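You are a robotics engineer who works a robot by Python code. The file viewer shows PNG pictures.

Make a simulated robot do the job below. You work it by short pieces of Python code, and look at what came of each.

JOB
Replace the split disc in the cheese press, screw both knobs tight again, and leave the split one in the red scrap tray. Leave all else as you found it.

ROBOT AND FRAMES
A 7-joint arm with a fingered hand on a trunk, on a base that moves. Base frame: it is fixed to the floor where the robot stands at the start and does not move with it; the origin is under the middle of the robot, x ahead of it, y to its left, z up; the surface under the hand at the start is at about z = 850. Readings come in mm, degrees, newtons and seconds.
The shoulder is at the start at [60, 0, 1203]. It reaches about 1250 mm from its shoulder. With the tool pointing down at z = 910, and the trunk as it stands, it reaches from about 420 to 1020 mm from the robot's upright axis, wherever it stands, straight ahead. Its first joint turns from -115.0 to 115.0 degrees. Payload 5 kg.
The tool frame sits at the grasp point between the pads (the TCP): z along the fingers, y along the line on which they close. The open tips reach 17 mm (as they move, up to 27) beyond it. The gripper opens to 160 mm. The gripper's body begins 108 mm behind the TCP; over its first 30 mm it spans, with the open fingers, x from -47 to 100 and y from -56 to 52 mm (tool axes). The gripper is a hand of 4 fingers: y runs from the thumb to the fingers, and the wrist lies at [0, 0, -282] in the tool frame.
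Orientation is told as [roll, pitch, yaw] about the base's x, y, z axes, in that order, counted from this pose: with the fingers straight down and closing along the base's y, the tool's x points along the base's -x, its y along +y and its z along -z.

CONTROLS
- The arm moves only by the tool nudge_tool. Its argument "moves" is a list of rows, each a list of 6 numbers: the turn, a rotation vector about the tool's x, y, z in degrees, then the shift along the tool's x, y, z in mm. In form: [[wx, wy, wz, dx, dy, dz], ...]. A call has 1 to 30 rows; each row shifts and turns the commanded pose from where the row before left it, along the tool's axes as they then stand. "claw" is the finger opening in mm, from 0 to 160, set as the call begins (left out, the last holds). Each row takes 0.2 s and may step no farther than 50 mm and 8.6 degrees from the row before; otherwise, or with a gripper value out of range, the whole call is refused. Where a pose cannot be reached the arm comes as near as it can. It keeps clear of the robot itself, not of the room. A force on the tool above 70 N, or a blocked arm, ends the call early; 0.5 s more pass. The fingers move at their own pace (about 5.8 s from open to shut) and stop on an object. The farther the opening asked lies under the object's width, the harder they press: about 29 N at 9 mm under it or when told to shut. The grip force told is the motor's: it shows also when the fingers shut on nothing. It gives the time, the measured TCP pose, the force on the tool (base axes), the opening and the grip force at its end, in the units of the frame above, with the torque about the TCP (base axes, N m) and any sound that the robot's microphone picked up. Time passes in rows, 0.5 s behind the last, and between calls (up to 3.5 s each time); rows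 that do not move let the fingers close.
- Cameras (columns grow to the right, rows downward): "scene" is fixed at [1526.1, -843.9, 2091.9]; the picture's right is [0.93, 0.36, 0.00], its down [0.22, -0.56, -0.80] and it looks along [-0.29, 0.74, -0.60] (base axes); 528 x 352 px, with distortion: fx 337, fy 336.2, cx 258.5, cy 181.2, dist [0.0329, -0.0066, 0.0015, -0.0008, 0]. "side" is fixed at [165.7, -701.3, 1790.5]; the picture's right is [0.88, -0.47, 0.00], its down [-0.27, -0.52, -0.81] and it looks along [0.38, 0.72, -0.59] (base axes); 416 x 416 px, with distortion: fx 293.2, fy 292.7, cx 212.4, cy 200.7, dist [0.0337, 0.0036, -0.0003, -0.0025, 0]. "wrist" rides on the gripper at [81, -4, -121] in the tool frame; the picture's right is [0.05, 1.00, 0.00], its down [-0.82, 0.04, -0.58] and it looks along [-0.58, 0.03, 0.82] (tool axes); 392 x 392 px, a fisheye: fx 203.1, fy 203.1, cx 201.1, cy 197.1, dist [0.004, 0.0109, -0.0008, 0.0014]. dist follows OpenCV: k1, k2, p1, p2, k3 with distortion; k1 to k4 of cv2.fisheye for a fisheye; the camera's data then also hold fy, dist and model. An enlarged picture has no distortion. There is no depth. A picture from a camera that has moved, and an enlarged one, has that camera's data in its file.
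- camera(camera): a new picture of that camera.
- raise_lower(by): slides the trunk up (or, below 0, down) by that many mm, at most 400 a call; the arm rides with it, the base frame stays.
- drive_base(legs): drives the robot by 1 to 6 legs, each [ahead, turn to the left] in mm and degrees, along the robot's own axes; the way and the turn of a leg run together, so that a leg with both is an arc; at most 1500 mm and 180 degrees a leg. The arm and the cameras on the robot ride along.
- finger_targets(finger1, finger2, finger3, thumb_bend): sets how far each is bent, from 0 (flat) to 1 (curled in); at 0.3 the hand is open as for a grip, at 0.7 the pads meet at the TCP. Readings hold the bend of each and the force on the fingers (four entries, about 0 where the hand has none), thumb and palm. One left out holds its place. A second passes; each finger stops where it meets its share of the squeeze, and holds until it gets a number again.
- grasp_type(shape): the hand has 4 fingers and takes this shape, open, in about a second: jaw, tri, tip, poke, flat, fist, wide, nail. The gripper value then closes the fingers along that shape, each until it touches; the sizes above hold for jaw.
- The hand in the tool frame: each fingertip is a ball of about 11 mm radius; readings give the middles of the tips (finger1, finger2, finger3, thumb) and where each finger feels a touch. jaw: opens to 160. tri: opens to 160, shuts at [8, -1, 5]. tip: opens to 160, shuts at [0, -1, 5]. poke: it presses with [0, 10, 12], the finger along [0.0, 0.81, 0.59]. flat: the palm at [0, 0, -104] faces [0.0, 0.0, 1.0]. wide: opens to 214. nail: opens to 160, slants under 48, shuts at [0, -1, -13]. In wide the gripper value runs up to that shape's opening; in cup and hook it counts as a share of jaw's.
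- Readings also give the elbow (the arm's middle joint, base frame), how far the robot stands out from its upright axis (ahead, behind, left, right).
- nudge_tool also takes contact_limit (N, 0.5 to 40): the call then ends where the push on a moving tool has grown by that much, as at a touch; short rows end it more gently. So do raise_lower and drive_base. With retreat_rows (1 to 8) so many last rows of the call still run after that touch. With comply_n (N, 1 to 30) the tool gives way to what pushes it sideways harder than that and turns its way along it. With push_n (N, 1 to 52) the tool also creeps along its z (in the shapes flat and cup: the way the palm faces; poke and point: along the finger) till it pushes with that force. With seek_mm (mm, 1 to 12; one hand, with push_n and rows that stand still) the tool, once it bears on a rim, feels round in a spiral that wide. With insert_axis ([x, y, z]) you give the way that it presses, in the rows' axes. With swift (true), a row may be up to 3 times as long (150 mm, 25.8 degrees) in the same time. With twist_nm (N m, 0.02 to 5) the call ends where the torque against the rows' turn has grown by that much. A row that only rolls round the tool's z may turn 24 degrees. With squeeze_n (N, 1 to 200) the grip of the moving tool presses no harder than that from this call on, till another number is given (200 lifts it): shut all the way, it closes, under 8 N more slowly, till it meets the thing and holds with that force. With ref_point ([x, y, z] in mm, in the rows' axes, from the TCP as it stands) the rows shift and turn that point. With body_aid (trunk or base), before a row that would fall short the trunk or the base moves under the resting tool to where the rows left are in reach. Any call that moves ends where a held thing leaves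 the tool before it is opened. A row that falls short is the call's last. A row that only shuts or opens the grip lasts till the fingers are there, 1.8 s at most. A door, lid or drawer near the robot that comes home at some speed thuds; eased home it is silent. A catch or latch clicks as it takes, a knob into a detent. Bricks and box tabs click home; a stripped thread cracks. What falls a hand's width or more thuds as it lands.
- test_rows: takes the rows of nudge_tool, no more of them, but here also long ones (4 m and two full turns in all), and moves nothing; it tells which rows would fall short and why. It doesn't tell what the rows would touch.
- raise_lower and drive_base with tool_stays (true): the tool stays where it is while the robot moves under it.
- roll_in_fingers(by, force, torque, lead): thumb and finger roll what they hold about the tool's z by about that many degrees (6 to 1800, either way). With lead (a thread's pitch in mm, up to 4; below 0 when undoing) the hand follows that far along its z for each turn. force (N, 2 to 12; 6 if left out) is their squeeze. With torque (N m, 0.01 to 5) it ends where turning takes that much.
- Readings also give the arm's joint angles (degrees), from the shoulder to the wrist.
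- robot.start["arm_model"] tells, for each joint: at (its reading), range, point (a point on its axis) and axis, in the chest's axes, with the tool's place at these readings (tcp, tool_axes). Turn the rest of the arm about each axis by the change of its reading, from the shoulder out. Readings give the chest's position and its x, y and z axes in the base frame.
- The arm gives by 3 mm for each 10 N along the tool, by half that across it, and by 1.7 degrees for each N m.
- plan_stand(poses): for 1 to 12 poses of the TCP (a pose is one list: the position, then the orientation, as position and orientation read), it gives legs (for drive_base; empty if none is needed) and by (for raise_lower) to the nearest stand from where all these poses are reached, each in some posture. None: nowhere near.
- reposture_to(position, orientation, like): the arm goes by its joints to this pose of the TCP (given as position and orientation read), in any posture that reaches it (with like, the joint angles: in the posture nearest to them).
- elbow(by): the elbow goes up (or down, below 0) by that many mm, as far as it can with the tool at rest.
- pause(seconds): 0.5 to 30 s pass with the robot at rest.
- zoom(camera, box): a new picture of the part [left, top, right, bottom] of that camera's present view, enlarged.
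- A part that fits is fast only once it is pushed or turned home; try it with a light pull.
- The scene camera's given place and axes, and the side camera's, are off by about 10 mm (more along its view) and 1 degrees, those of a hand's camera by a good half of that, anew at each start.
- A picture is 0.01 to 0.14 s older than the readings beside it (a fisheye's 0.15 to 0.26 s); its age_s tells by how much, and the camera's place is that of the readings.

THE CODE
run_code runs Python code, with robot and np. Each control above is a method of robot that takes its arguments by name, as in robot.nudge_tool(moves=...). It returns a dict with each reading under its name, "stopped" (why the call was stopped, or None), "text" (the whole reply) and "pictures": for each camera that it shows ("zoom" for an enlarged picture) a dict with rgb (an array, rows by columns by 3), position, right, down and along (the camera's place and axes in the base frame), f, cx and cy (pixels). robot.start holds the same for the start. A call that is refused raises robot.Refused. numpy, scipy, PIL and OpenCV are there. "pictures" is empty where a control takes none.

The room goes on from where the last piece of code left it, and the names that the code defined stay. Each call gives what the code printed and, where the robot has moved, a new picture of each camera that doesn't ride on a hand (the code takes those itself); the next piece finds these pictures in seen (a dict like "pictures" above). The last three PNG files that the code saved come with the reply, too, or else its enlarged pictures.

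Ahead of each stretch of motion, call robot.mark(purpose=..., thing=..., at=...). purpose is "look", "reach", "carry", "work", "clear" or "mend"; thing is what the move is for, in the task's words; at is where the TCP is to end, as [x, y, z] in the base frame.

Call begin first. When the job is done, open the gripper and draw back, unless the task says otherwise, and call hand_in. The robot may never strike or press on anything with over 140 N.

Request:
begin()

```text
The code runs in /workdir/runs/start0.
time: 0.0
position: [677.8, -289.7, 1232.0]
orientation: [0.0, -0.1, 0.1]
contact_force: [-0.9, -0.2, -0.8]
wrist_torque: [-0.04, 0.01, -0.01]
finger_gap: 160.0
grip_force: 0.0
shape: jaw
bend: [0.3, 0.3, 0.3, 0.3]
finger forces: [0.0, 0.0, 0.0, 0.0, 0.0, 0.1]
fingertips: [[29.9, 90.6, 7.5], [0.4, 89.7, 6.9], [-30.3, 90.0, 6.5], [-0.4, -92.2, 4.1]]
joint angles: [28.7, 23.4, 4.8, 88.3, -2.0, 68.3, -113.6]
elbow: [271.4, -111.2, 1643.6]
trunk travel left (down, up): [-558.0, 432.0]
robot x, y, heading: [1.5, 0.3, 0.5]
stands out: [737.0, 310.0, 350.0, 398.0]
chest position: [0.8, -0.0, 1202.8]
chest axes: [[1.0, 0.0, -0.0001], [0.0, 1.0, 0.0], [0.0001, 0.0, 1.0]]
at 0 s; pictures: scene, side
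```

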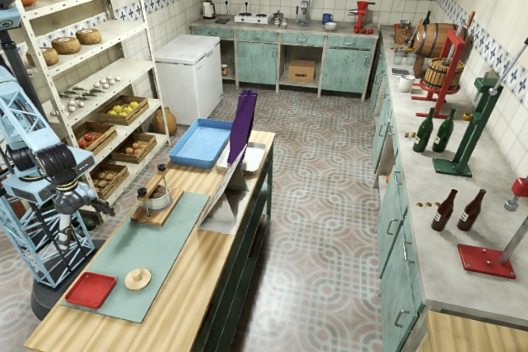

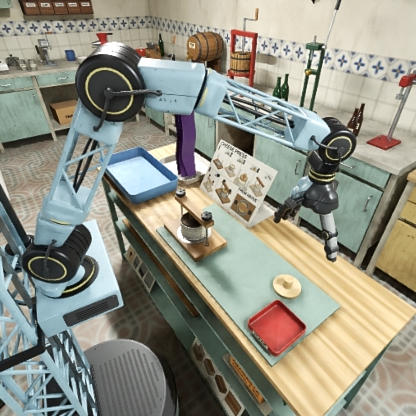

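```python
from PIL import Image
import cv2
def sv(p,name,scale=1):
    im=Image.fromarray(p['rgb'] if isinstance(p,dict) else p)
    if scale!=1: im=im.resize((int(im.width*scale),int(im.height*scale)),Image.LANCZOS)
    im.save(name)
print(robot.start.keys())
print(robot.start['arm_model'])
z1=robot.zoom(camera='side',box=[195,135,285,225])['pictures']['zoom']
z2=robot.zoom(camera='side',box=[155,180,240,265])['pictures']['zoom']
z3=robot.zoom(camera='scene',box=[120,155,195,230])['pictures']['zoom']
print({k:(v if k!='rgb' else v.shape) for k,v in z1.items()})
sv(z1,'a.png',2);sv(z2,'b.png',2);sv(z3,'c.png',2)
```

```text
dict_keys(['stopped', 'text', 'time', 'position', 'orientation', 'contact_force', 'wrist_torque', 'finger_gap', 'grip_force', 'shape', 'bend', 'finger forces', 'fingertips', 'joint angles', 'elbow', 'trunk travel left (down, up)', 'robot x, y, heading', 'stands out', 'chest position', 'chest axes', 'pictures', 'arm_model'])
{'at': [28.75, 23.44, 4.8, 88.31, -1.99, 68.3, -113.62], 'range': [[-112.0, 112.0], [-18.0, 155.0], [-147.0, 147.0], [2.0, 147.0], [-164.0, 164.0], [-115.0, 115.0], [-172.0, 172.0]], 'point': [[59.9, 0.0, -99.9], [59.9, 0.0, 0.1], [112.1, -28.6, 137.5], [270.3, -111.3, 441.0], [409.9, -173.9, 426.7], [676.8, -290.4, 311.1], [676.9, -290.4, 241.1]], 'axis': [[0.0001, 0.0, -1.0], [0.481, 0.8767, 0.0], [0.3487, -0.1913, 0.9175], [0.412, 0.9106, 0.0333], [0.8518, -0.3719, -0.369], [0.4005, 0.9163, 0.0011], [0.0011, 0.0007, -1.0]], 'slides': [False, False, False, False, False, False, False], 'tcp': [677.1, -290.2, 29.3], 'tool_axes': [[-1.0, -0.0001, -0.0011], [-0.0001, 1.0, 0.0007], [0.0011, 0.0007, -1.0]]}
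{'position': array([ 165.7, -701.3, 1790.5]), 'right': array([ 0.8842, -0.4671,  0.    ]), 'down': array([-0.2735, -0.5177, -0.8106]), 'along': array([ 0.3787,  0.7168, -0.5855]), 'f': 1354.1, 'cx': 80.5, 'cy': 303.4, 'age_s': 0.058, 'rgb': (416, 416, 3)}
at 0 s; pictures: a.png, b.png, c.png
```

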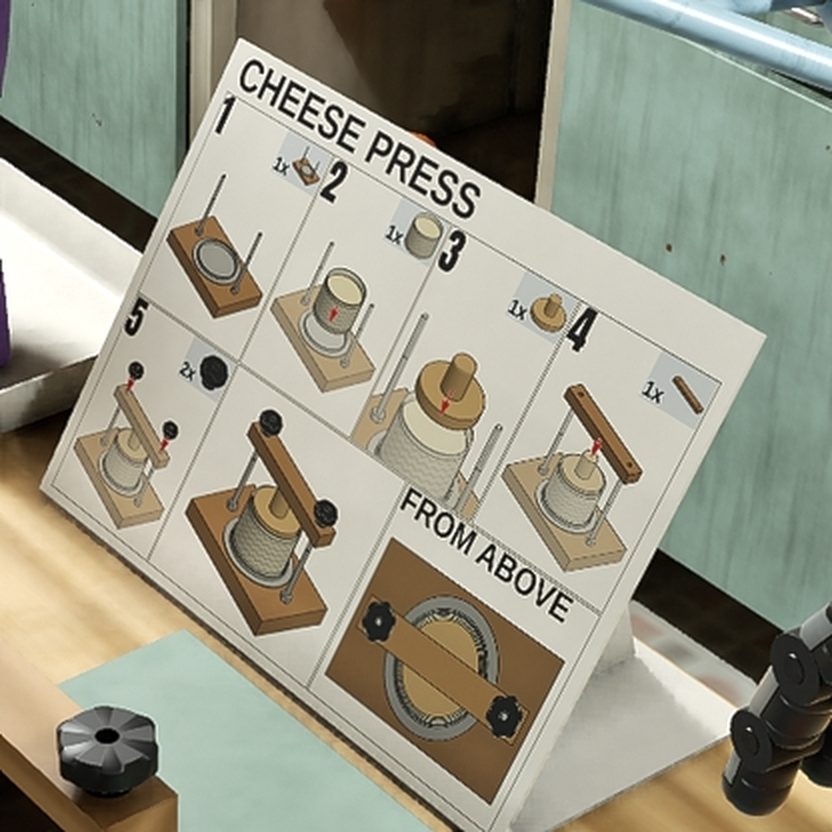

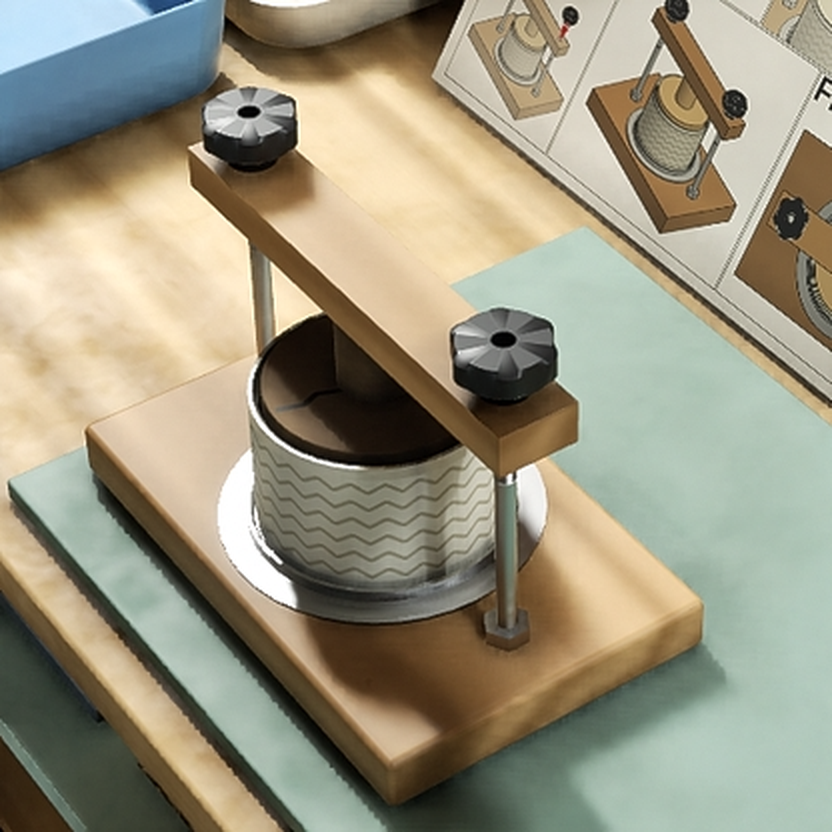

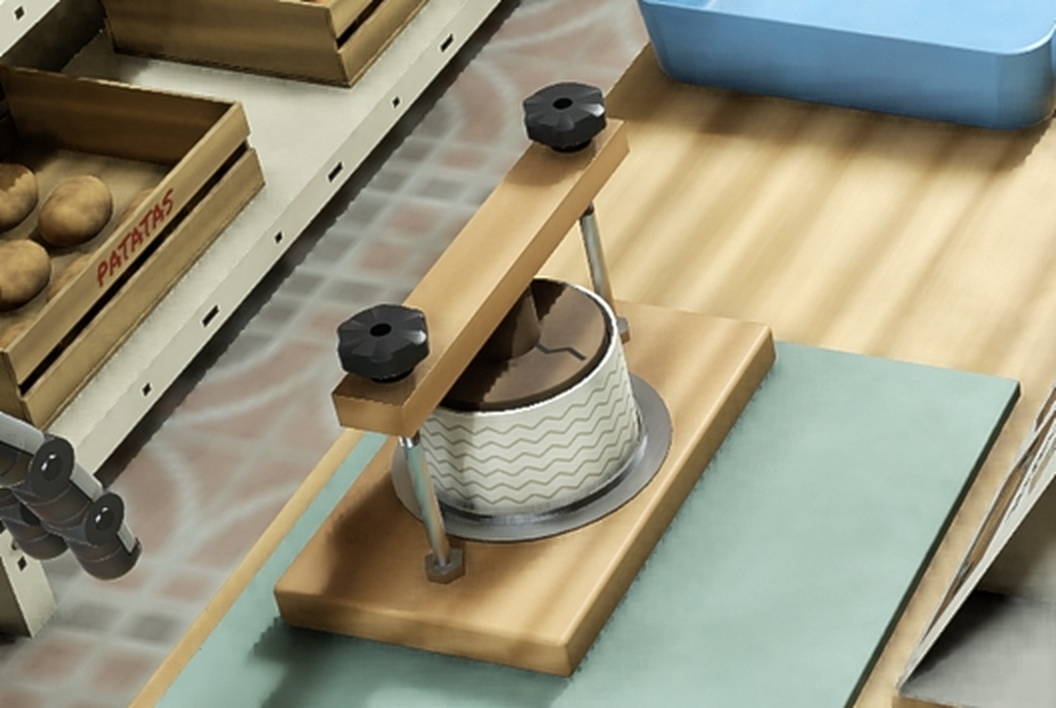

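```python
z4=robot.zoom(camera='side',box=[240,265,340,365])['pictures']['zoom']
z5=robot.zoom(camera='scene',box=[55,245,175,325])['pictures']['zoom']
w0=robot.camera(camera='wrist')['pictures']['wrist']
print({k:(v if k!='rgb' else v.shape) for k,v in w0.items()})
for z in (z2,z3,z4,z5): print({k:(v if k!='rgb' else v.shape) for k,v in z.items()})
sv(z4,'a.png',2);sv(z5,'b.png',2);sv(w0,'c.png',2)
```

```text
{'position': array([ 596.1, -295.7, 1353.8]), 'right': array([-5.110e-02,  9.987e-01,  1.000e-04]), 'down': array([0.815 , 0.0416, 0.5779]), 'along': array([ 0.5772,  0.0296, -0.8161]), 'f': 203.1, 'cx': 201.1, 'cy': 197.1, 'fy': 203.1, 'dist': array([ 0.004 ,  0.0109, -0.0008,  0.0014]), 'model': 'fisheye', 'age_s': 0.202, 'rgb': (392, 392, 3)}
{'position': array([ 165.7, -701.3, 1790.5]), 'right': array([ 0.8842, -0.4671,  0.    ]), 'down': array([-0.2735, -0.5177, -0.8106]), 'along': array([ 0.3787,  0.7168, -0.5855]), 'f': 1433.4, 'cx': 280.2, 'cy': 101.4, 'age_s': 0.058, 'rgb': (416, 416, 3)}
{'position': array([1526.1, -843.9, 2091.9]), 'right': array([0.9318, 0.3629, 0.    ]), 'down': array([ 0.2186, -0.5612, -0.7983]), 'along': array([-0.2897,  0.7438, -0.6023]), 'f': 1591.3, 'cx': 738.5, 'cy': 123.8, 'age_s': 0.064, 'rgb': (354, 528, 3)}
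{'position': array([ 165.7, -701.3, 1790.5]), 'right': array([ 0.8842, -0.4671,  0.    ]), 'down': array([-0.2735, -0.5177, -0.8106]), 'along': array([ 0.3787,  0.7168, -0.5855]), 'f': 1226.2, 'cx': -115.3, 'cy': -266.7, 'age_s': 0.058, 'rgb': (416, 416, 3)}
{'position': array([1526.1, -843.9, 2091.9]), 'right': array([0.9318, 0.3629, 0.    ]), 'down': array([ 0.2186, -0.5612, -0.7983]), 'along': array([-0.2897,  0.7438, -0.6023]), 'f': 1496.2, 'cx': 893.0, 'cy': -279.4, 'age_s': 0.064, 'rgb': (354, 528, 3)}
at 0 s; pictures: a.png, b.png, c.png
```

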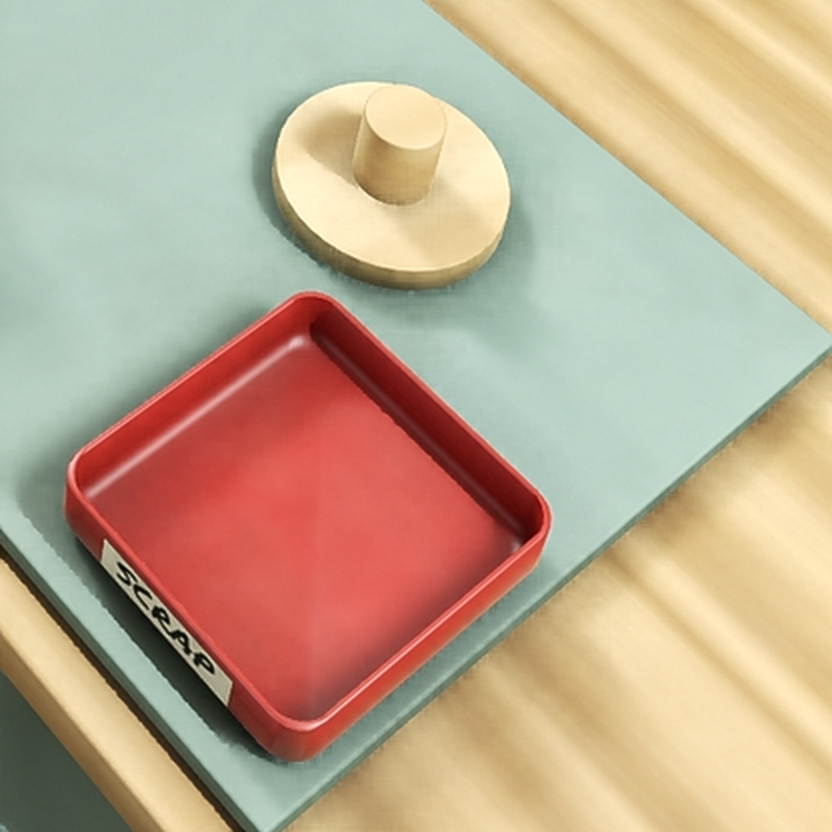

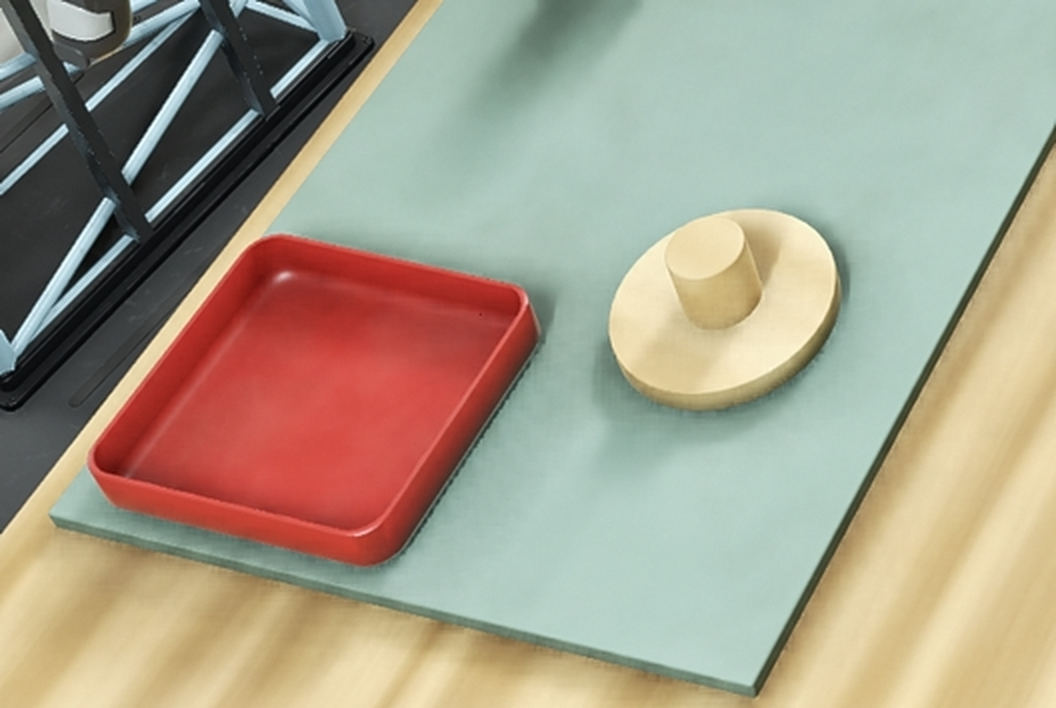

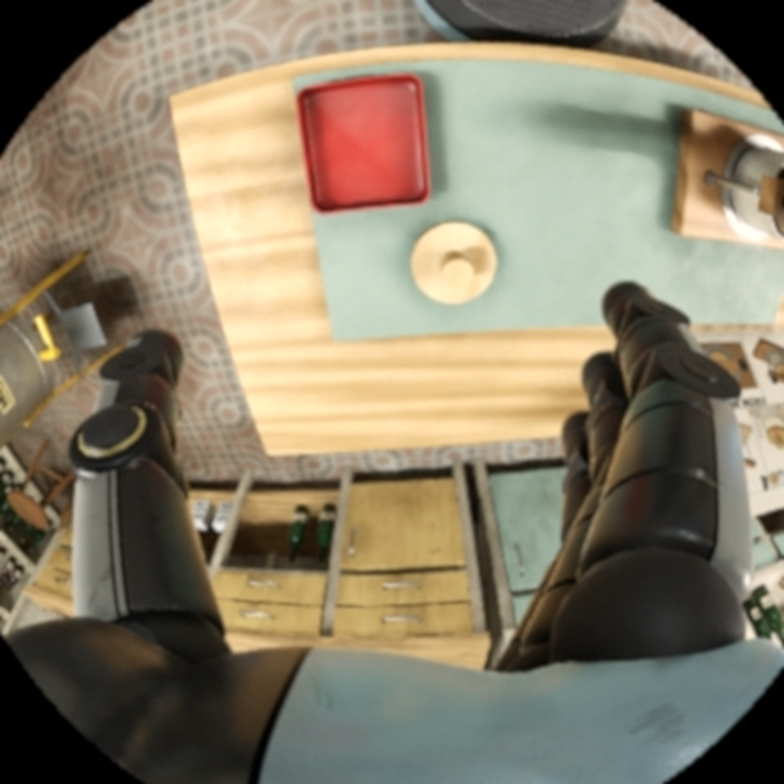

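```python
from scipy.spatial.transform import Rotation as Rot
np.set_printoptions(precision=1,suppress=True)
def ray(p,u,v,s=1):
    u=(u+0.5)/s-0.5; v=(v+0.5)/s-0.5
    x=(u-p['cx'])/p['f']; y=(v-p['cy'])/p.get('fy',p['f'])
    if 'dist' in p and p.get('dist') is not None:
        K=np.array([[p['f'],0,p['cx']],[0,p.get('fy',p['f']),p['cy']],[0,0,1.]])
        pt=np.array([[[u,v]]],float)
        if p.get('model')=='fisheye': x,y=cv2.fisheye.undistortPoints(pt,K,np.array(p['dist'],float))[0,0]
        else: x,y=cv2.undistortPoints(pt,K,np.array(p['dist'],float))[0,0]
    d=np.array(p['right'])*x+np.array(p['down'])*y+np.array(p['along'])
    return np.array(p['position'],float),d/np.linalg.norm(d)
def tri(*rs):
    A=np.zeros((3,3));b=np.zeros(3)
    for o,d in rs:
        M=np.eye(3)-np.outer(d,d);A+=M;b+=M@o
    X=np.linalg.solve(A,b)
    return X,[round(float(np.linalg.norm(np.cross(X-o,d))),1) for o,d in rs]
def onz(r,z):
    o,d=r; return o+d*(z-o[2])/d[2]
def proj(p,X,s=1):
    d=np.array(X,float)-p['position']; c=np.array([d@p['right'],d@p['down'],d@p['along']])
    if 'dist' in p and p.get('dist') is not None:
        K=np.array([[p['f'],0,p['cx']],[0,p.get('fy',p['f']),p['cy']],[0,0,1.]])
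        if p.get('model')=='fisheye': uv=cv2.fisheye.projectPoints(c.reshape(1,1,3),np.zeros(3),np.zeros(3),K,np.array(p['dist'],float))[0][0,0]
        else: uv=cv2.projectPoints(c.reshape(1,1,3),np.zeros(3),np.zeros(3),K,np.array(p['dist'],float))[0][0,0]
    else: uv=np.array([p['cx']+p['f']*c[0]/c[2],p['cy']+p['f']*c[1]/c[2]])
    return (uv+0.5)*s-0.5
for n,a,pa,b,pb in [('kfar',z2,(249,111),z3,(564,102)),('knear',z2,(504,339),z3,(381,329)),('b--',z2,(392,771),z3,(275,589)),('b+-',z2,(703,598),z3,(568,645)),
  ('bar--',z2,(500,441),z3,(332,394)),('bar+-',z2,(578,400),z3,(404,404)),('mat++',z2,(584,227),z3,(1020,381)),
  ('nut',z2,(506,625),z3,(445,561)),
  ('stem',z4,(404,116),z5,(705,247)),('mat--',z4,(262,828),z5,(51,515)),('mat+-',z4,(834,346),z5,(756,685))]:
    print(n,*tri(ray(a,*pa,2),ray(b,*pb,2)))
z6=robot.zoom(camera='wrist',box=[135,25,275,185])['pictures']['zoom']
z7=robot.zoom(camera='wrist',box=[320,45,392,135])['pictures']['zoom']
for z in (z6,z7): print({k:(v if k!='rgb' else v.shape) for k,v in z.items()})
sv(z6,'a.png',2);sv(z7,'b.png',2)
```

```text
kfar [ 536.   309.5 1089.8] [16.6, 16.6]
knear [ 562.3  109.8 1088.7] [14.6, 14.6]
b-- [485.3  64.8 923.6] [15.4, 15.4]
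b+- [650.   92.1 920.2] [12.2, 12.2]
bar-- [ 546.2   82.5 1062.7] [14.7, 14.7]
bar+- [ 584.9   89.1 1063.2] [14.3, 14.3]
mat++ [752.7 395.  893.4] [14.5, 14.5]
nut [561.7 111.  930.6] [14.5, 14.5]
stem [ 733.2 -206.7  946.1] [8.8, 8.8]
mat-- [ 516.1 -404.2  896.1] [6.7, 6.7]
mat+- [ 855.3 -353.3  884.2] [7.5, 7.5]
{'position': array([ 596.1, -295.7, 1353.8]), 'right': array([-0.1,  1. ,  0. ]), 'down': array([0.8, 0. , 0.6]), 'along': array([ 0.6,  0. , -0.8]), 'f': 347.8, 'cx': 185.5, 'cy': 412.6, 'age_s': 0.202, 'rgb': (392, 392, 3)}
{'position': array([ 596.1, -295.7, 1353.8]), 'right': array([-0.1,  1. ,  0. ]), 'down': array([0.8, 0. , 0.6]), 'along': array([ 0.6,  0. , -0.8]), 'f': 219.4, 'cx': -78.7, 'cy': 470.2, 'age_s': 0.202, 'rgb': (392, 392, 3)}
at 0 s; pictures: a.png, b.png
```

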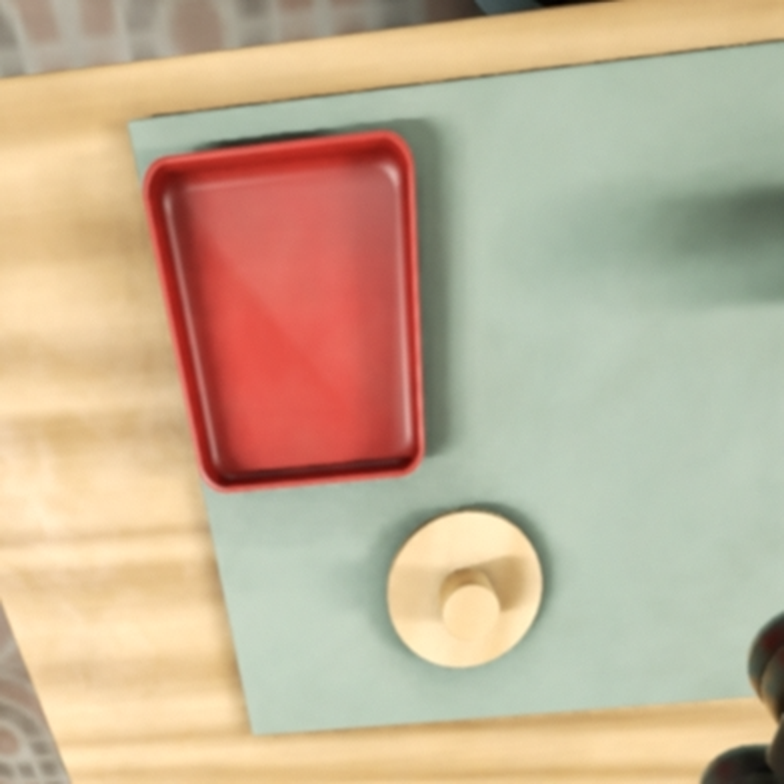

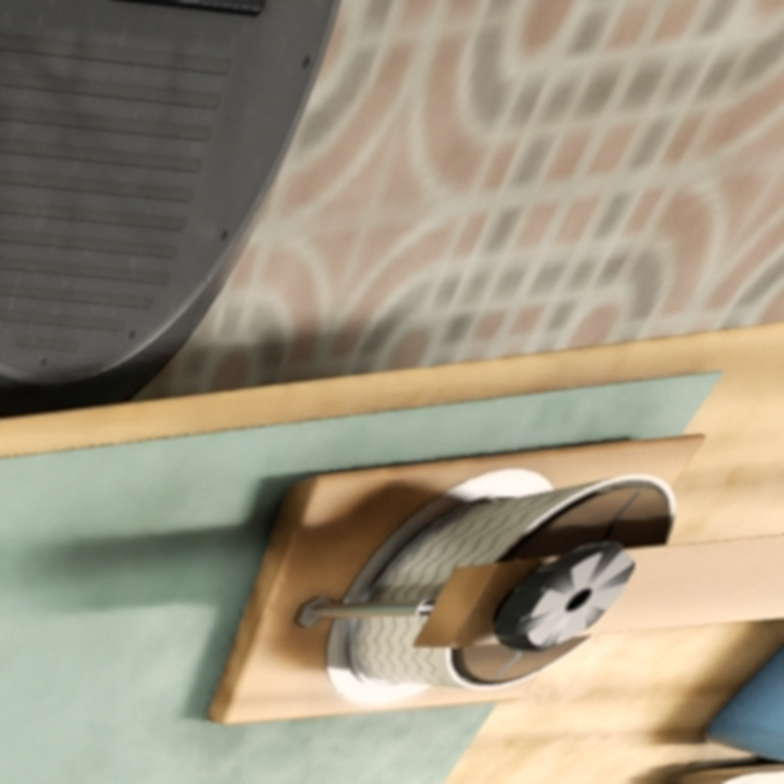

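```python
R0=np.diag([-1.,1,-1])
def Rof(o): return Rot.from_euler('xyz',o,degrees=True).as_matrix()@R0
st=robot.start
Rt=Rof(st['orientation']); P=np.array(st['position'])
tips=[P+Rt@np.array(t) for t in st['fingertips']]
print(tips)
for c in ('side','scene'):
    print({k:(v if k!='rgb' else v.shape) for k,v in st['pictures'][c].items()})
    print([proj(st['pictures'][c],t) for t in tips])
z8=robot.zoom(camera='side',box=[265,185,350,270])['pictures']['zoom']
z9=robot.zoom(camera='scene',box=[40,185,130,265])['pictures']['zoom']
def draw(p,pts,name,s=2,r=3):
    im=np.array(Image.fromarray(p['rgb']).resize((p['rgb'].shape[1]*s,p['rgb'].shape[0]*s),Image.LANCZOS))
    for X in pts:
        u,v=proj(p,X,s)
        if abs(u)<1e4 and abs(v)<1e4: cv2.circle(im,(int(round(u)),int(round(v))),r,(255,0,0),-1)
    Image.fromarray(im).save(name)
draw(z8,tips,'a.png');draw(z9,tips,'b.png');draw(w0,tips,'c.png')
```

```text
[array([ 647.8, -199.2, 1224.4]), array([ 677.3, -200. , 1225.1]), array([ 708. , -199.6, 1225.6]), array([ 678.4, -381.9, 1227.9])]
{'position': array([ 165.7, -701.3, 1790.5]), 'right': array([ 0.9, -0.5,  0. ]), 'down': array([-0.3, -0.5, -0.8]), 'along': array([ 0.4,  0.7, -0.6]), 'f': 293.2, 'cx': 212.4, 'cy': 200.7, 'fy': 292.7, 'dist': array([ 0.,  0., -0., -0.,  0.]), 'model': 'radial', 'age_s': 0.058, 'rgb': (416, 416, 3)}
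[array([276.7, 223.2]), array([284.8, 220.2]), array([292.7, 217. ]), array([331.3, 259.5])]
{'position': array([1526.1, -843.9, 2091.9]), 'right': array([0.9, 0.4, 0. ]), 'down': array([ 0.2, -0.6, -0.8]), 'along': array([-0.3,  0.7, -0.6]), 'f': 337.0, 'cx': 258.5, 'cy': 181.2, 'fy': 336.2, 'dist': array([ 0., -0.,  0., -0.,  0.]), 'model': 'radial', 'age_s': 0.064, 'rgb': (352, 528, 3)}
[array([100.4, 218.7]), array([106.7, 220.7]), array([113.5, 222.7]), array([ 67. , 256.6])]
at 0 s; pictures: a.png, b.png, c.png
```

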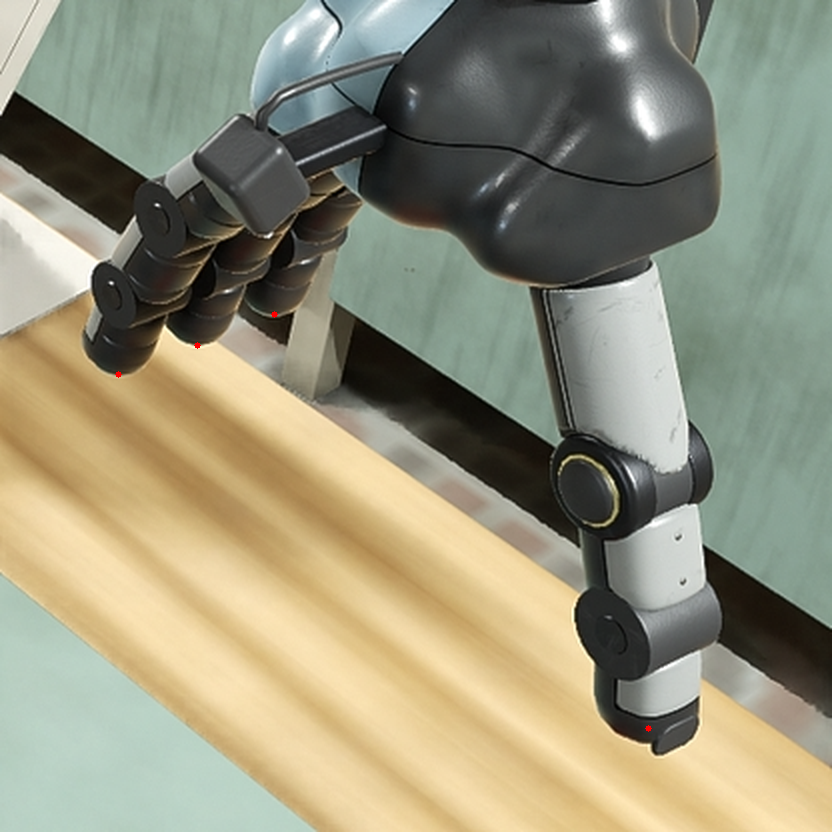

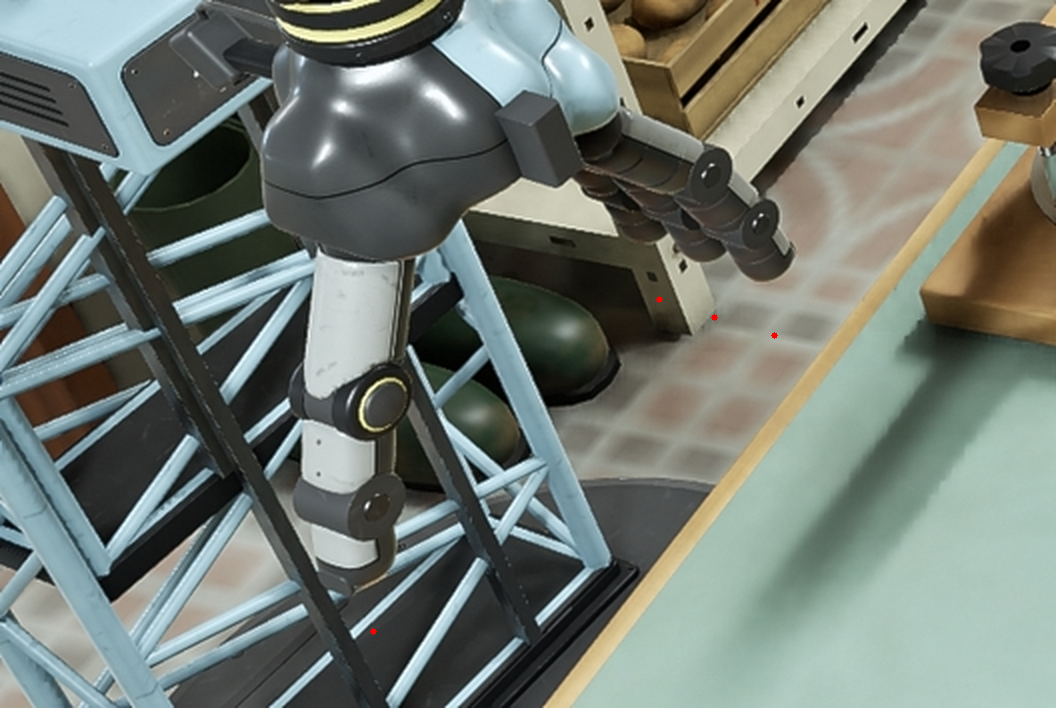

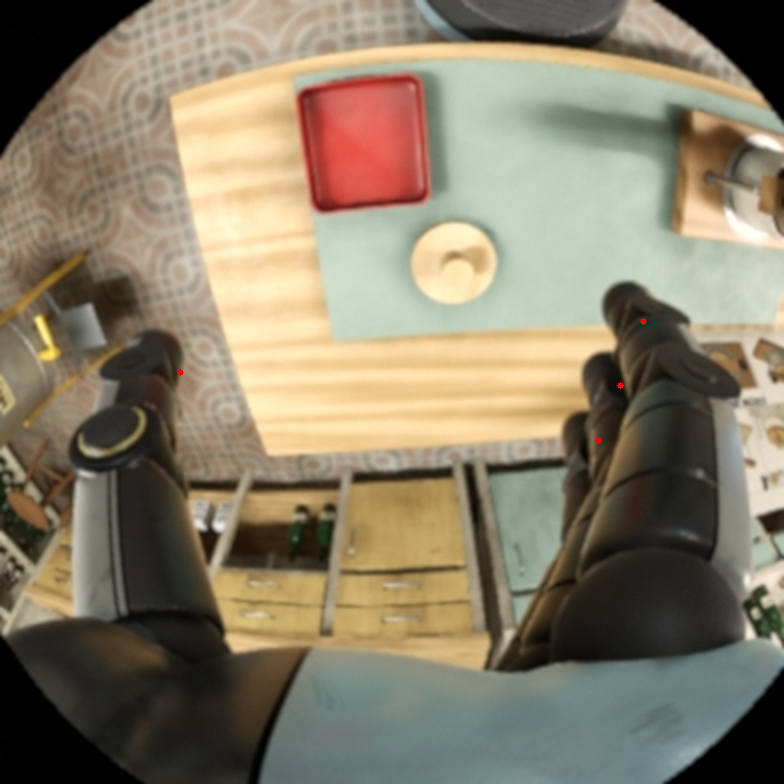

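```python
z10=robot.zoom(camera='wrist',box=[265,130,345,240])['pictures']['zoom']
z11=robot.zoom(camera='wrist',box=[40,150,110,220])['pictures']['zoom']
draw(z10,tips,'a.png');draw(z11,tips,'b.png')
z12=robot.zoom(camera='wrist',box=[200,105,255,160])['pictures']['zoom']
sv(z12,'c.png',2)
```

```text
at 0 s; pictures: a.png, b.png, c.png
```

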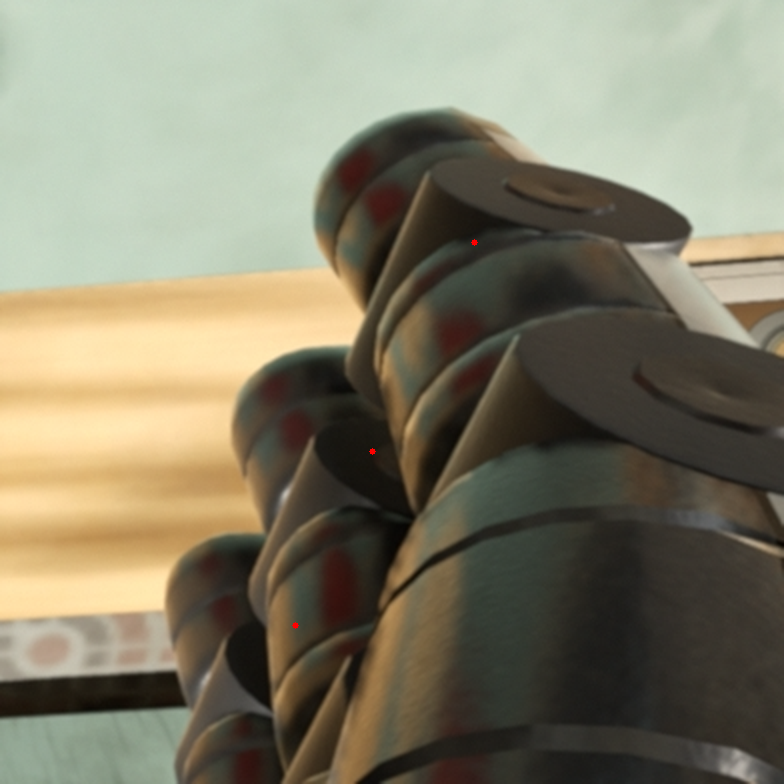

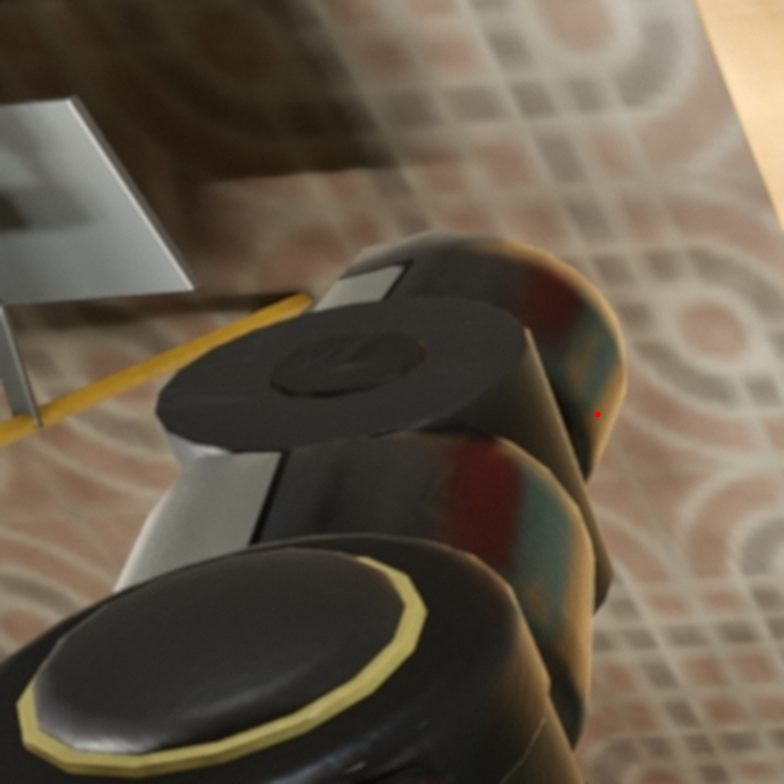

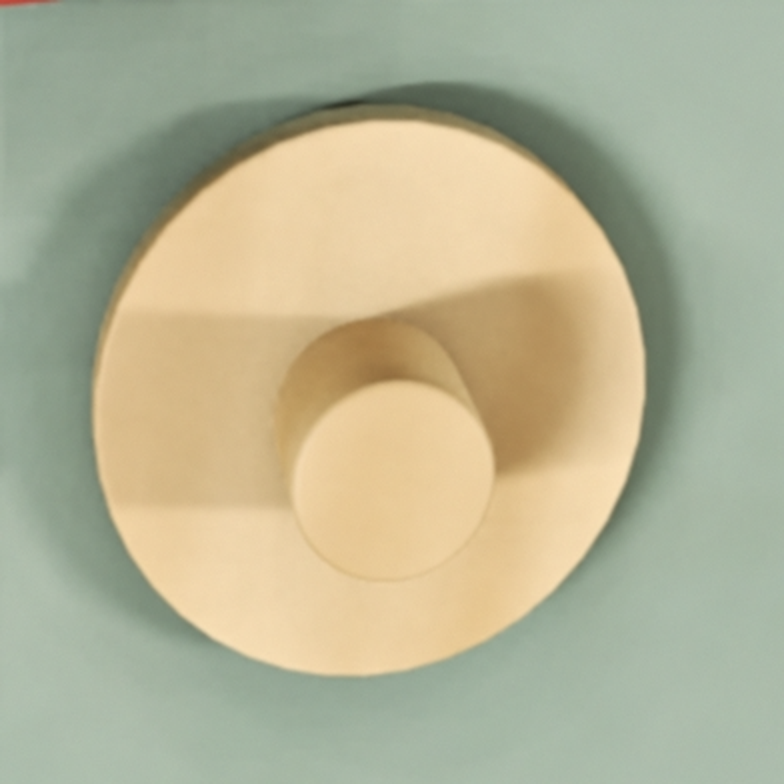

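```python
from scipy.optimize import least_squares
def tag(p,cam,rd=None):
    p['cam']=cam
    if rd is not None: p['P']=np.array(rd['position'],float); p['R']=Rof(rd['orientation'])
    return p
for z in (z1,z2,z4,z8): tag(z,'side')
for z in (z3,z5,z9): tag(z,'scene')
for z in (w0,z6,z7,z10,z11,z12): tag(z,'wrist',st)
CAL={'side':np.zeros(6),'scene':np.zeros(6),'wrist':np.zeros(6)}
def cor(p,cal=None):
    c=(cal or CAL)[p['cam']]; q=dict(p)
    dR=Rot.from_rotvec(c[3:],degrees=True).as_matrix(); dt=c[:3]
    if p['cam']=='wrist': dR=p['R']@dR@p['R'].T; dt=p['R']@dt
    q['position']=p['position']+dt
    for k in('right','down','along'): q[k]=dR@p[k]
    return q
OBS={ # name: list of (pic,u,v) in 2x px
'kfar':[(z2,249,111),(z3,564,102)],
'knear':[(z2,504,339),(z3,381,329),(z7,578,599)],
'b--':[(z2,392,771),(z3,275,589),(z7,313,479)],
'b+-':[(z2,703,598),(z3,568,645),(z7,224,722)],
'b-+':[(z2,87,428),(z7,703,436)],
'bar--':[(z2,500,441),(z3,332,394)],
'bar+-':[(z2,578,400),(z3,404,404)],
'bar--lo':[(z2,500,478),(z3,340,426),(z7,455,568)],
'bar+-lo':[(z2,577,438),(z3,410,436),(z7,416,645)],
'mat++':[(z2,584,227),(z3,1020,381)],
'mat-+':[(z2,8,481),(z7,722,373)],
'stem':[(z4,404,116),(z5,705,247),(z12,394,480)],
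'mat--':[(z4,262,828),(z5,51,515),(z6,130,122)],
'mat+-':[(z4,834,346),(z5,756,685),(z6,252,735)],
}
FIX=[(z8,118,340,tips[0]),(z8,198,311,tips[1]),(z8,274,282,tips[2]),(z8,643,699,tips[3]),
     (z9,644,215,tips[0]),(z9,702,235,tips[1]),(z9,764,253,tips[2]),(z9,355,562,tips[3])]
SIL=[(z10,u,v,tips[0],0) for u,v in [(314,218),(325,178),(360,135),(405,113)]]+[(z10,u,v,tips[1],0) for u,v in [(232,428),(245,385),(280,355),(320,346)]]+[(z10,u,v,tips[2],0) for u,v in [(166,603),(178,562),(205,540),(240,533)]]+[(z11,u,v,tips[3],1) for u,v in [(627,365),(605,305),(560,265),(500,239)]]
LEVEL=[['mat++','mat-+','mat--','mat+-'],['b--','b+-','b-+'],['kfar','knear']]
PRI=[]
def BA(verbose=True):
    global CAL,PTS
    names=list(OBS); cams=['side','scene','wrist']
    X0=[tri(*[ray(cor(p),u,v,2) for p,u,v in OBS[n]])[0] for n in names]
    x0=np.concatenate([CAL[c] for c in cams]+[[11,12]]+X0)
    def res(x):
        cal={c:x[6*i:6*i+6] for i,c in enumerate(cams)}; rad=x[18:20]; X=dict(zip(names,x[20:].reshape(-1,3))); r=[]
        cc={}
        def C(p):
            if id(p) not in cc: cc[id(p)]=cor(p,cal)
            return cc[id(p)]
        for c in cams:
            s=0.6 if c=='wrist' else 1
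            r+=list(cal[c][:3]/(12*s))+list(cal[c][3:]/(1*s))
        for n in names:
            for p,u,v in OBS[n]:
                o,d=ray(C(p),u,v,2); D=np.linalg.norm(X[n]-o); r+=list(np.cross(X[n]-o,d)/max(0.4,D*0.0008))
        for p,u,v,T in FIX:
            o,d=ray(C(p),u,v,2); r+=list(np.cross(T-o,d)/1.5)
        for p,u,v,T,k in SIL:
            o,d=ray(C(p),u,v,2); r.append((np.linalg.norm(np.cross(T-o,d))-rad[k])/0.7)
        r+=[(rad[0]-11)/0.7,(rad[1]-12)/1.5]
        for L in LEVEL:
            m=np.mean([X[n][2] for n in L]); r+=[(X[n][2]-m)/0.5 for n in L]
        for n,ax,val,sg in PRI: r.append((X[n][ax]-val)/sg)
        return np.array(r)
    s=least_squares(res,x0,loss='soft_l1',f_scale=2)
    x=s.x; CAL={c:x[6*i:6*i+6] for i,c in enumerate(cams)}; PTS=dict(zip(names,x[20:].reshape(-1,3)))
    sd=np.sqrt(np.diag(np.linalg.inv(s.jac.T@s.jac)))
    if verbose:
        print('cost',s.cost,len(s.fun),'rad',x[18:20])
        for i,c in enumerate(cams): print(c,np.round(CAL[c],2).tolist(),sd[6*i:6*i+6])
        for i,n in enumerate(names): print(n,PTS[n],sd[20+3*i:23+3*i],[round(float(np.linalg.norm(np.cross(PTS[n]-ray(cor(p),u,v,2)[0],ray(cor(p),u,v,2)[1]))),1) for p,u,v in OBS[n]])
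BA()
```

```text
cost 20.789621427585317 177 rad [10.8 13.4]
side [-4.98, -0.48, 0.7, -0.61, 0.08, -0.09] [4.8 4.4 4.4 0.2 0.3 0.3]
scene [-8.07, 13.16, -17.08, -1.1, -0.68, 0.28] [6.6 6.7 8.1 0.2 0.3 0.3]
wrist [-5.46, 8.29, 1.97, -0.23, 0.11, -0.37] [0.7 1.  1.2 0.2 0.2 0.2]
kfar [ 537.6  303.  1057.3] [2.7 4.5 2.2] [0.1, 0.3]
knear [ 565.   104.3 1057.3] [1.7 3.  2.1] [0.5, 0.3, 0.1]
b-- [488.4  59.4 887.1] [2.1 3.2 3.2] [0.8, 2.2, 0.2]
b+- [652.1  84.7 887.1] [2.  3.2 3.2] [2.6, 1.6, 0.5]
b-+ [451.4 325.2 887.1] [3.1 5.5 3.2] [0.4, 0.2]
bar-- [ 549.3   77.2 1030.8] [1.9 3.  2.4] [0.2, 0.4]
bar+- [ 588.2   83.5 1032.2] [1.9 3.  2.4] [0.1, 0.1]
bar--lo [ 549.5   77.3 1010.6] [1.8 3.  2.5] [0.3, 0.6, 0.1]
bar+-lo [ 587.5   82.8 1012.5] [1.7 3.  2.4] [0.1, 0.8, 0.1]
mat++ [755.5 385.2 861. ] [3.3 5.7 3.1] [0.5, 0.8]
mat-+ [413.4 336.8 861. ] [3.3 5.7 3.1] [1.3, 0.3]
stem [ 739.9 -214.7  918.3] [1.5 1.4 2.8] [0.2, 0.5, 0.0]
mat-- [ 521.2 -411.8  861.1] [1.8 1.8 3.1] [0.6, 1.1, 0.1]
mat+- [ 864.5 -364.6  861.1] [2.3 1.7 3.1] [2.1, 1.5, 0.3]
at 0 s; pictures: none, as the robot has not moved
```

```python
def zoomat(cam,X,half,rd=None,base=None):
    base=base or (robot.start['pictures'][cam] if cam!='wrist' else robot.camera(camera='wrist')['pictures']['wrist'])
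    tag(base,cam,rd)
    u,v=proj(cor(base),X); H,W=base['rgb'].shape[:2]; hx=half*W/H
    box=[max(0,u-hx),max(0,v-half),min(W,u+hx),min(H,v+half)]
    z=robot.zoom(camera=cam,box=[int(round(b)) for b in box])['pictures']['zoom']
    return tag(z,cam,rd)
k1=zoomat('side',PTS['knear']-[0,0,20],14); k2=zoomat('scene',PTS['knear']-[0,0,20],14); k3=zoomat('side',PTS['kfar']-[0,0,20],14)
sv(k1,'a.png',2);sv(k2,'b.png',2);sv(k3,'c.png',2)
print(k1['f'],k2['f'])
```

```text
4350.4 4255.9
at 0 s; pictures: a.png, b.png, c.png
```

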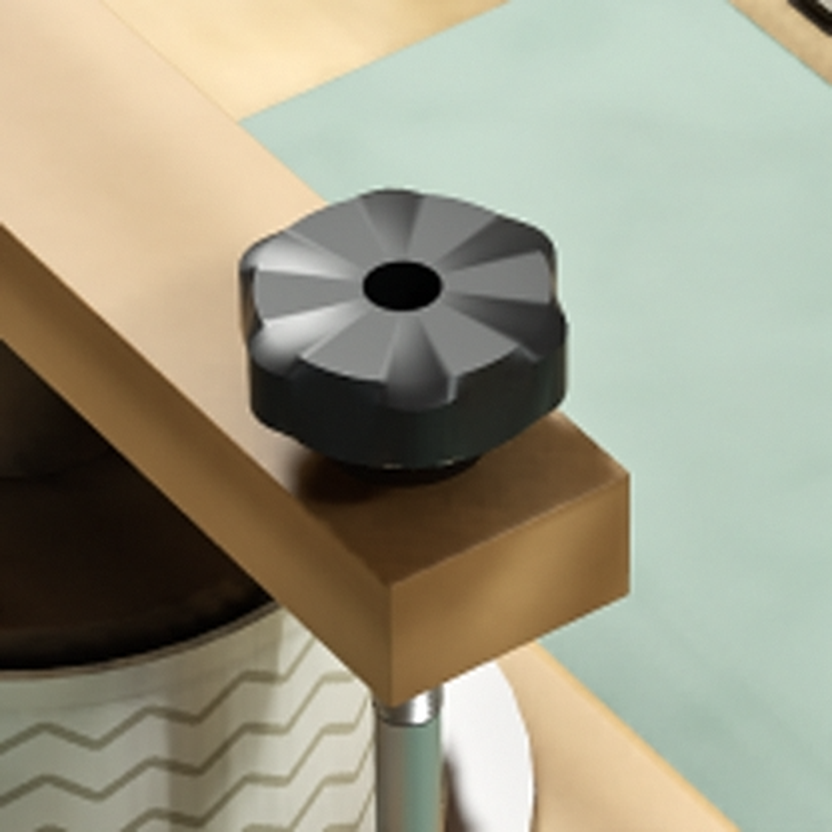

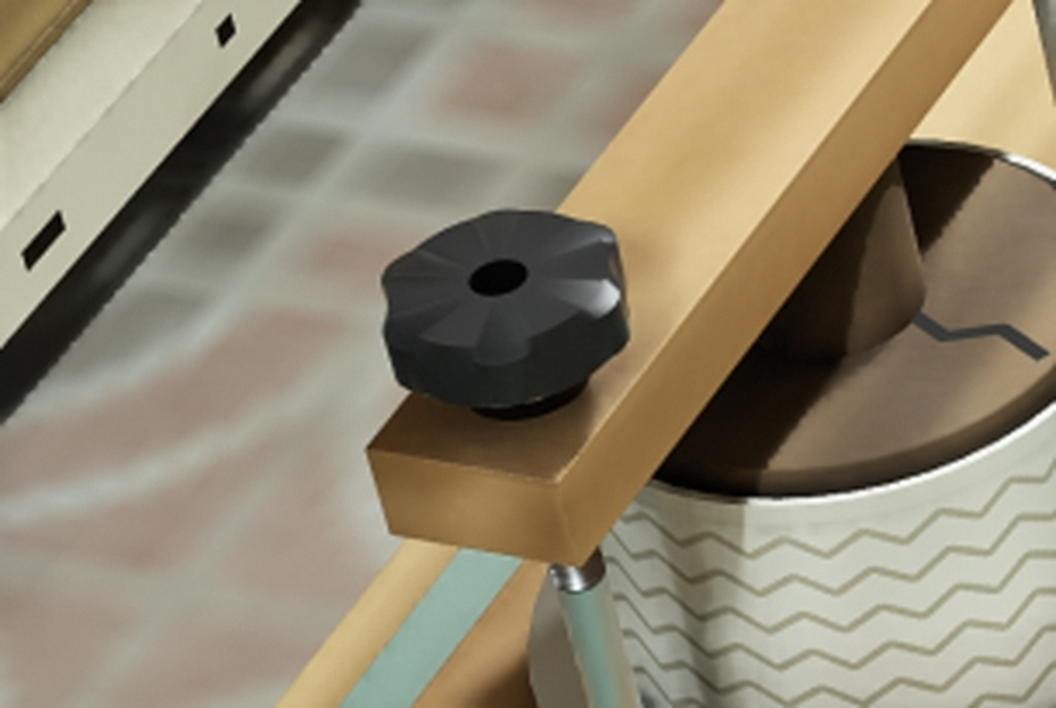

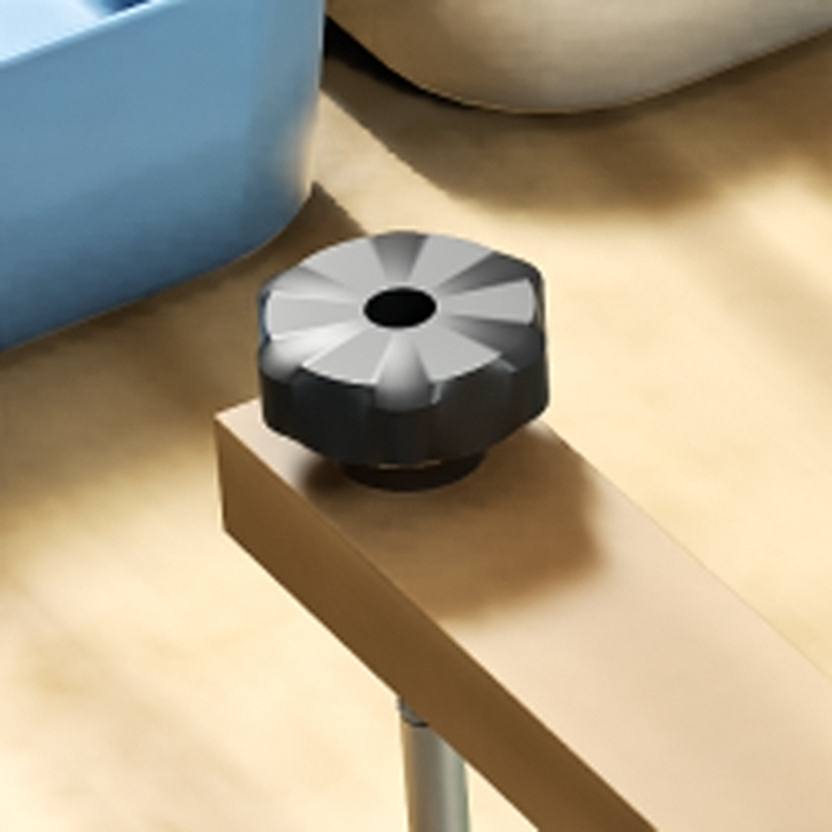

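```python
def Z(p,u,v,z): return onz(ray(cor(p),u,v,2),z)
c=Z(k1,402,286,1057.3);print(c)
for u,v in [(394,189),(535,232),(560,335),(420,405),(262,358),(252,252)]:
    d=Z(k1,u,v,1056)-c; print(round(np.hypot(*d[:2]),1),round(np.degrees(np.arctan2(d[1],d[0]))%60,1))
c=Z(k3,399,307,1057.3);print(c)
for u,v in [(398,231),(525,266),(540,352),(405,405),(270,355),(274,272)]:
    d=Z(k3,u,v,1056)-c; print(round(np.hypot(*d[:2]),1),round(np.degrees(np.arctan2(d[1],d[0]))%60,1))
def circ(pts):
    pts=np.array(pts)[:,:2]; s=least_squares(lambda x:np.linalg.norm(pts-x[:2],axis=1)-x[2],[*pts.mean(0),10]); return s.x,float(np.abs(s.fun).max())
def circ3(obs,z0):
    rs=[ray(cor(p),u,v,2) for p,u,v in obs]; c,_=circ([onz(r,z0) for r in rs])
    s=least_squares(lambda x:[np.linalg.norm(onz(r,x[2])[:2]-x[:2])-x[3] for r in rs],[c[0],c[1],z0,c[2]]); return s.x,float(np.abs(s.fun).max())
print('stem',circ([Z(z12,u,v,918.3) for u,v in [(294,485),(494,470),(400,381),(385,580)]]))
print('disc',circ3([(z12,96,410),(z12,645,380),(z12,390,120),(z12,345,676),(z4,274,160),(z4,510,195),(z4,415,271),(z4,350,84),(z5,610,320),(z5,836,280),(z5,690,394),(z5,765,209)],876))
print('mould rim',circ3([(z2,247,395),(z2,275,446),(z2,330,467),(z2,390,470),(z2,440,461),(z2,275,342),(z2,315,316),(z3,470,413),(z3,540,405),(z3,595,370),(z3,616,325),(z3,590,290),(z3,550,279),(z7,450,660),(z7,480,688),(z7,676,510),(z7,635,476),(z7,555,500)],960))
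print('tray',[Z(z6,u,v,886) for u,v in [(145,160),(412,128),(425,470),(207,492)]])
print('card',tri(ray(cor(z2),433,77,2),ray(cor(z1),40,490,2))[1],Z(z1,40,490,857),Z(z1,490,835,857))
```

```text
[ 565.1  104.6 1057.3]
22.5 5.8
22.1 8.8
22.8 9.9
23.3 8.8
22.8 8.6
22.1 8.8
[ 537.3  302.7 1057.3]
22.1 7.7
21.8 8.0
23.7 7.9
23.5 9.0
21.1 2.5
22.6 2.9
stem (array([ 740.4, -214.6,   17.5]), 0.0378939280152224)
disc (array([ 740.4, -214.8,  878.7,   51.6]), 0.6775946169497971)
mould rim (array([550.3, 202.4, 966.3,  57.6]), 2.5529740000453174)
tray [array([ 538.1, -400. ,  886. ]), array([ 519.4, -270.7,  886. ]), array([ 666. , -249.5,  886. ]), array([ 685.7, -381.4,  886. ])]
card [0.0, 0.0] [747.9 558.2 857. ] [815.3 159.1 857. ]
at 0 s; pictures: none, as the robot has not moved
```

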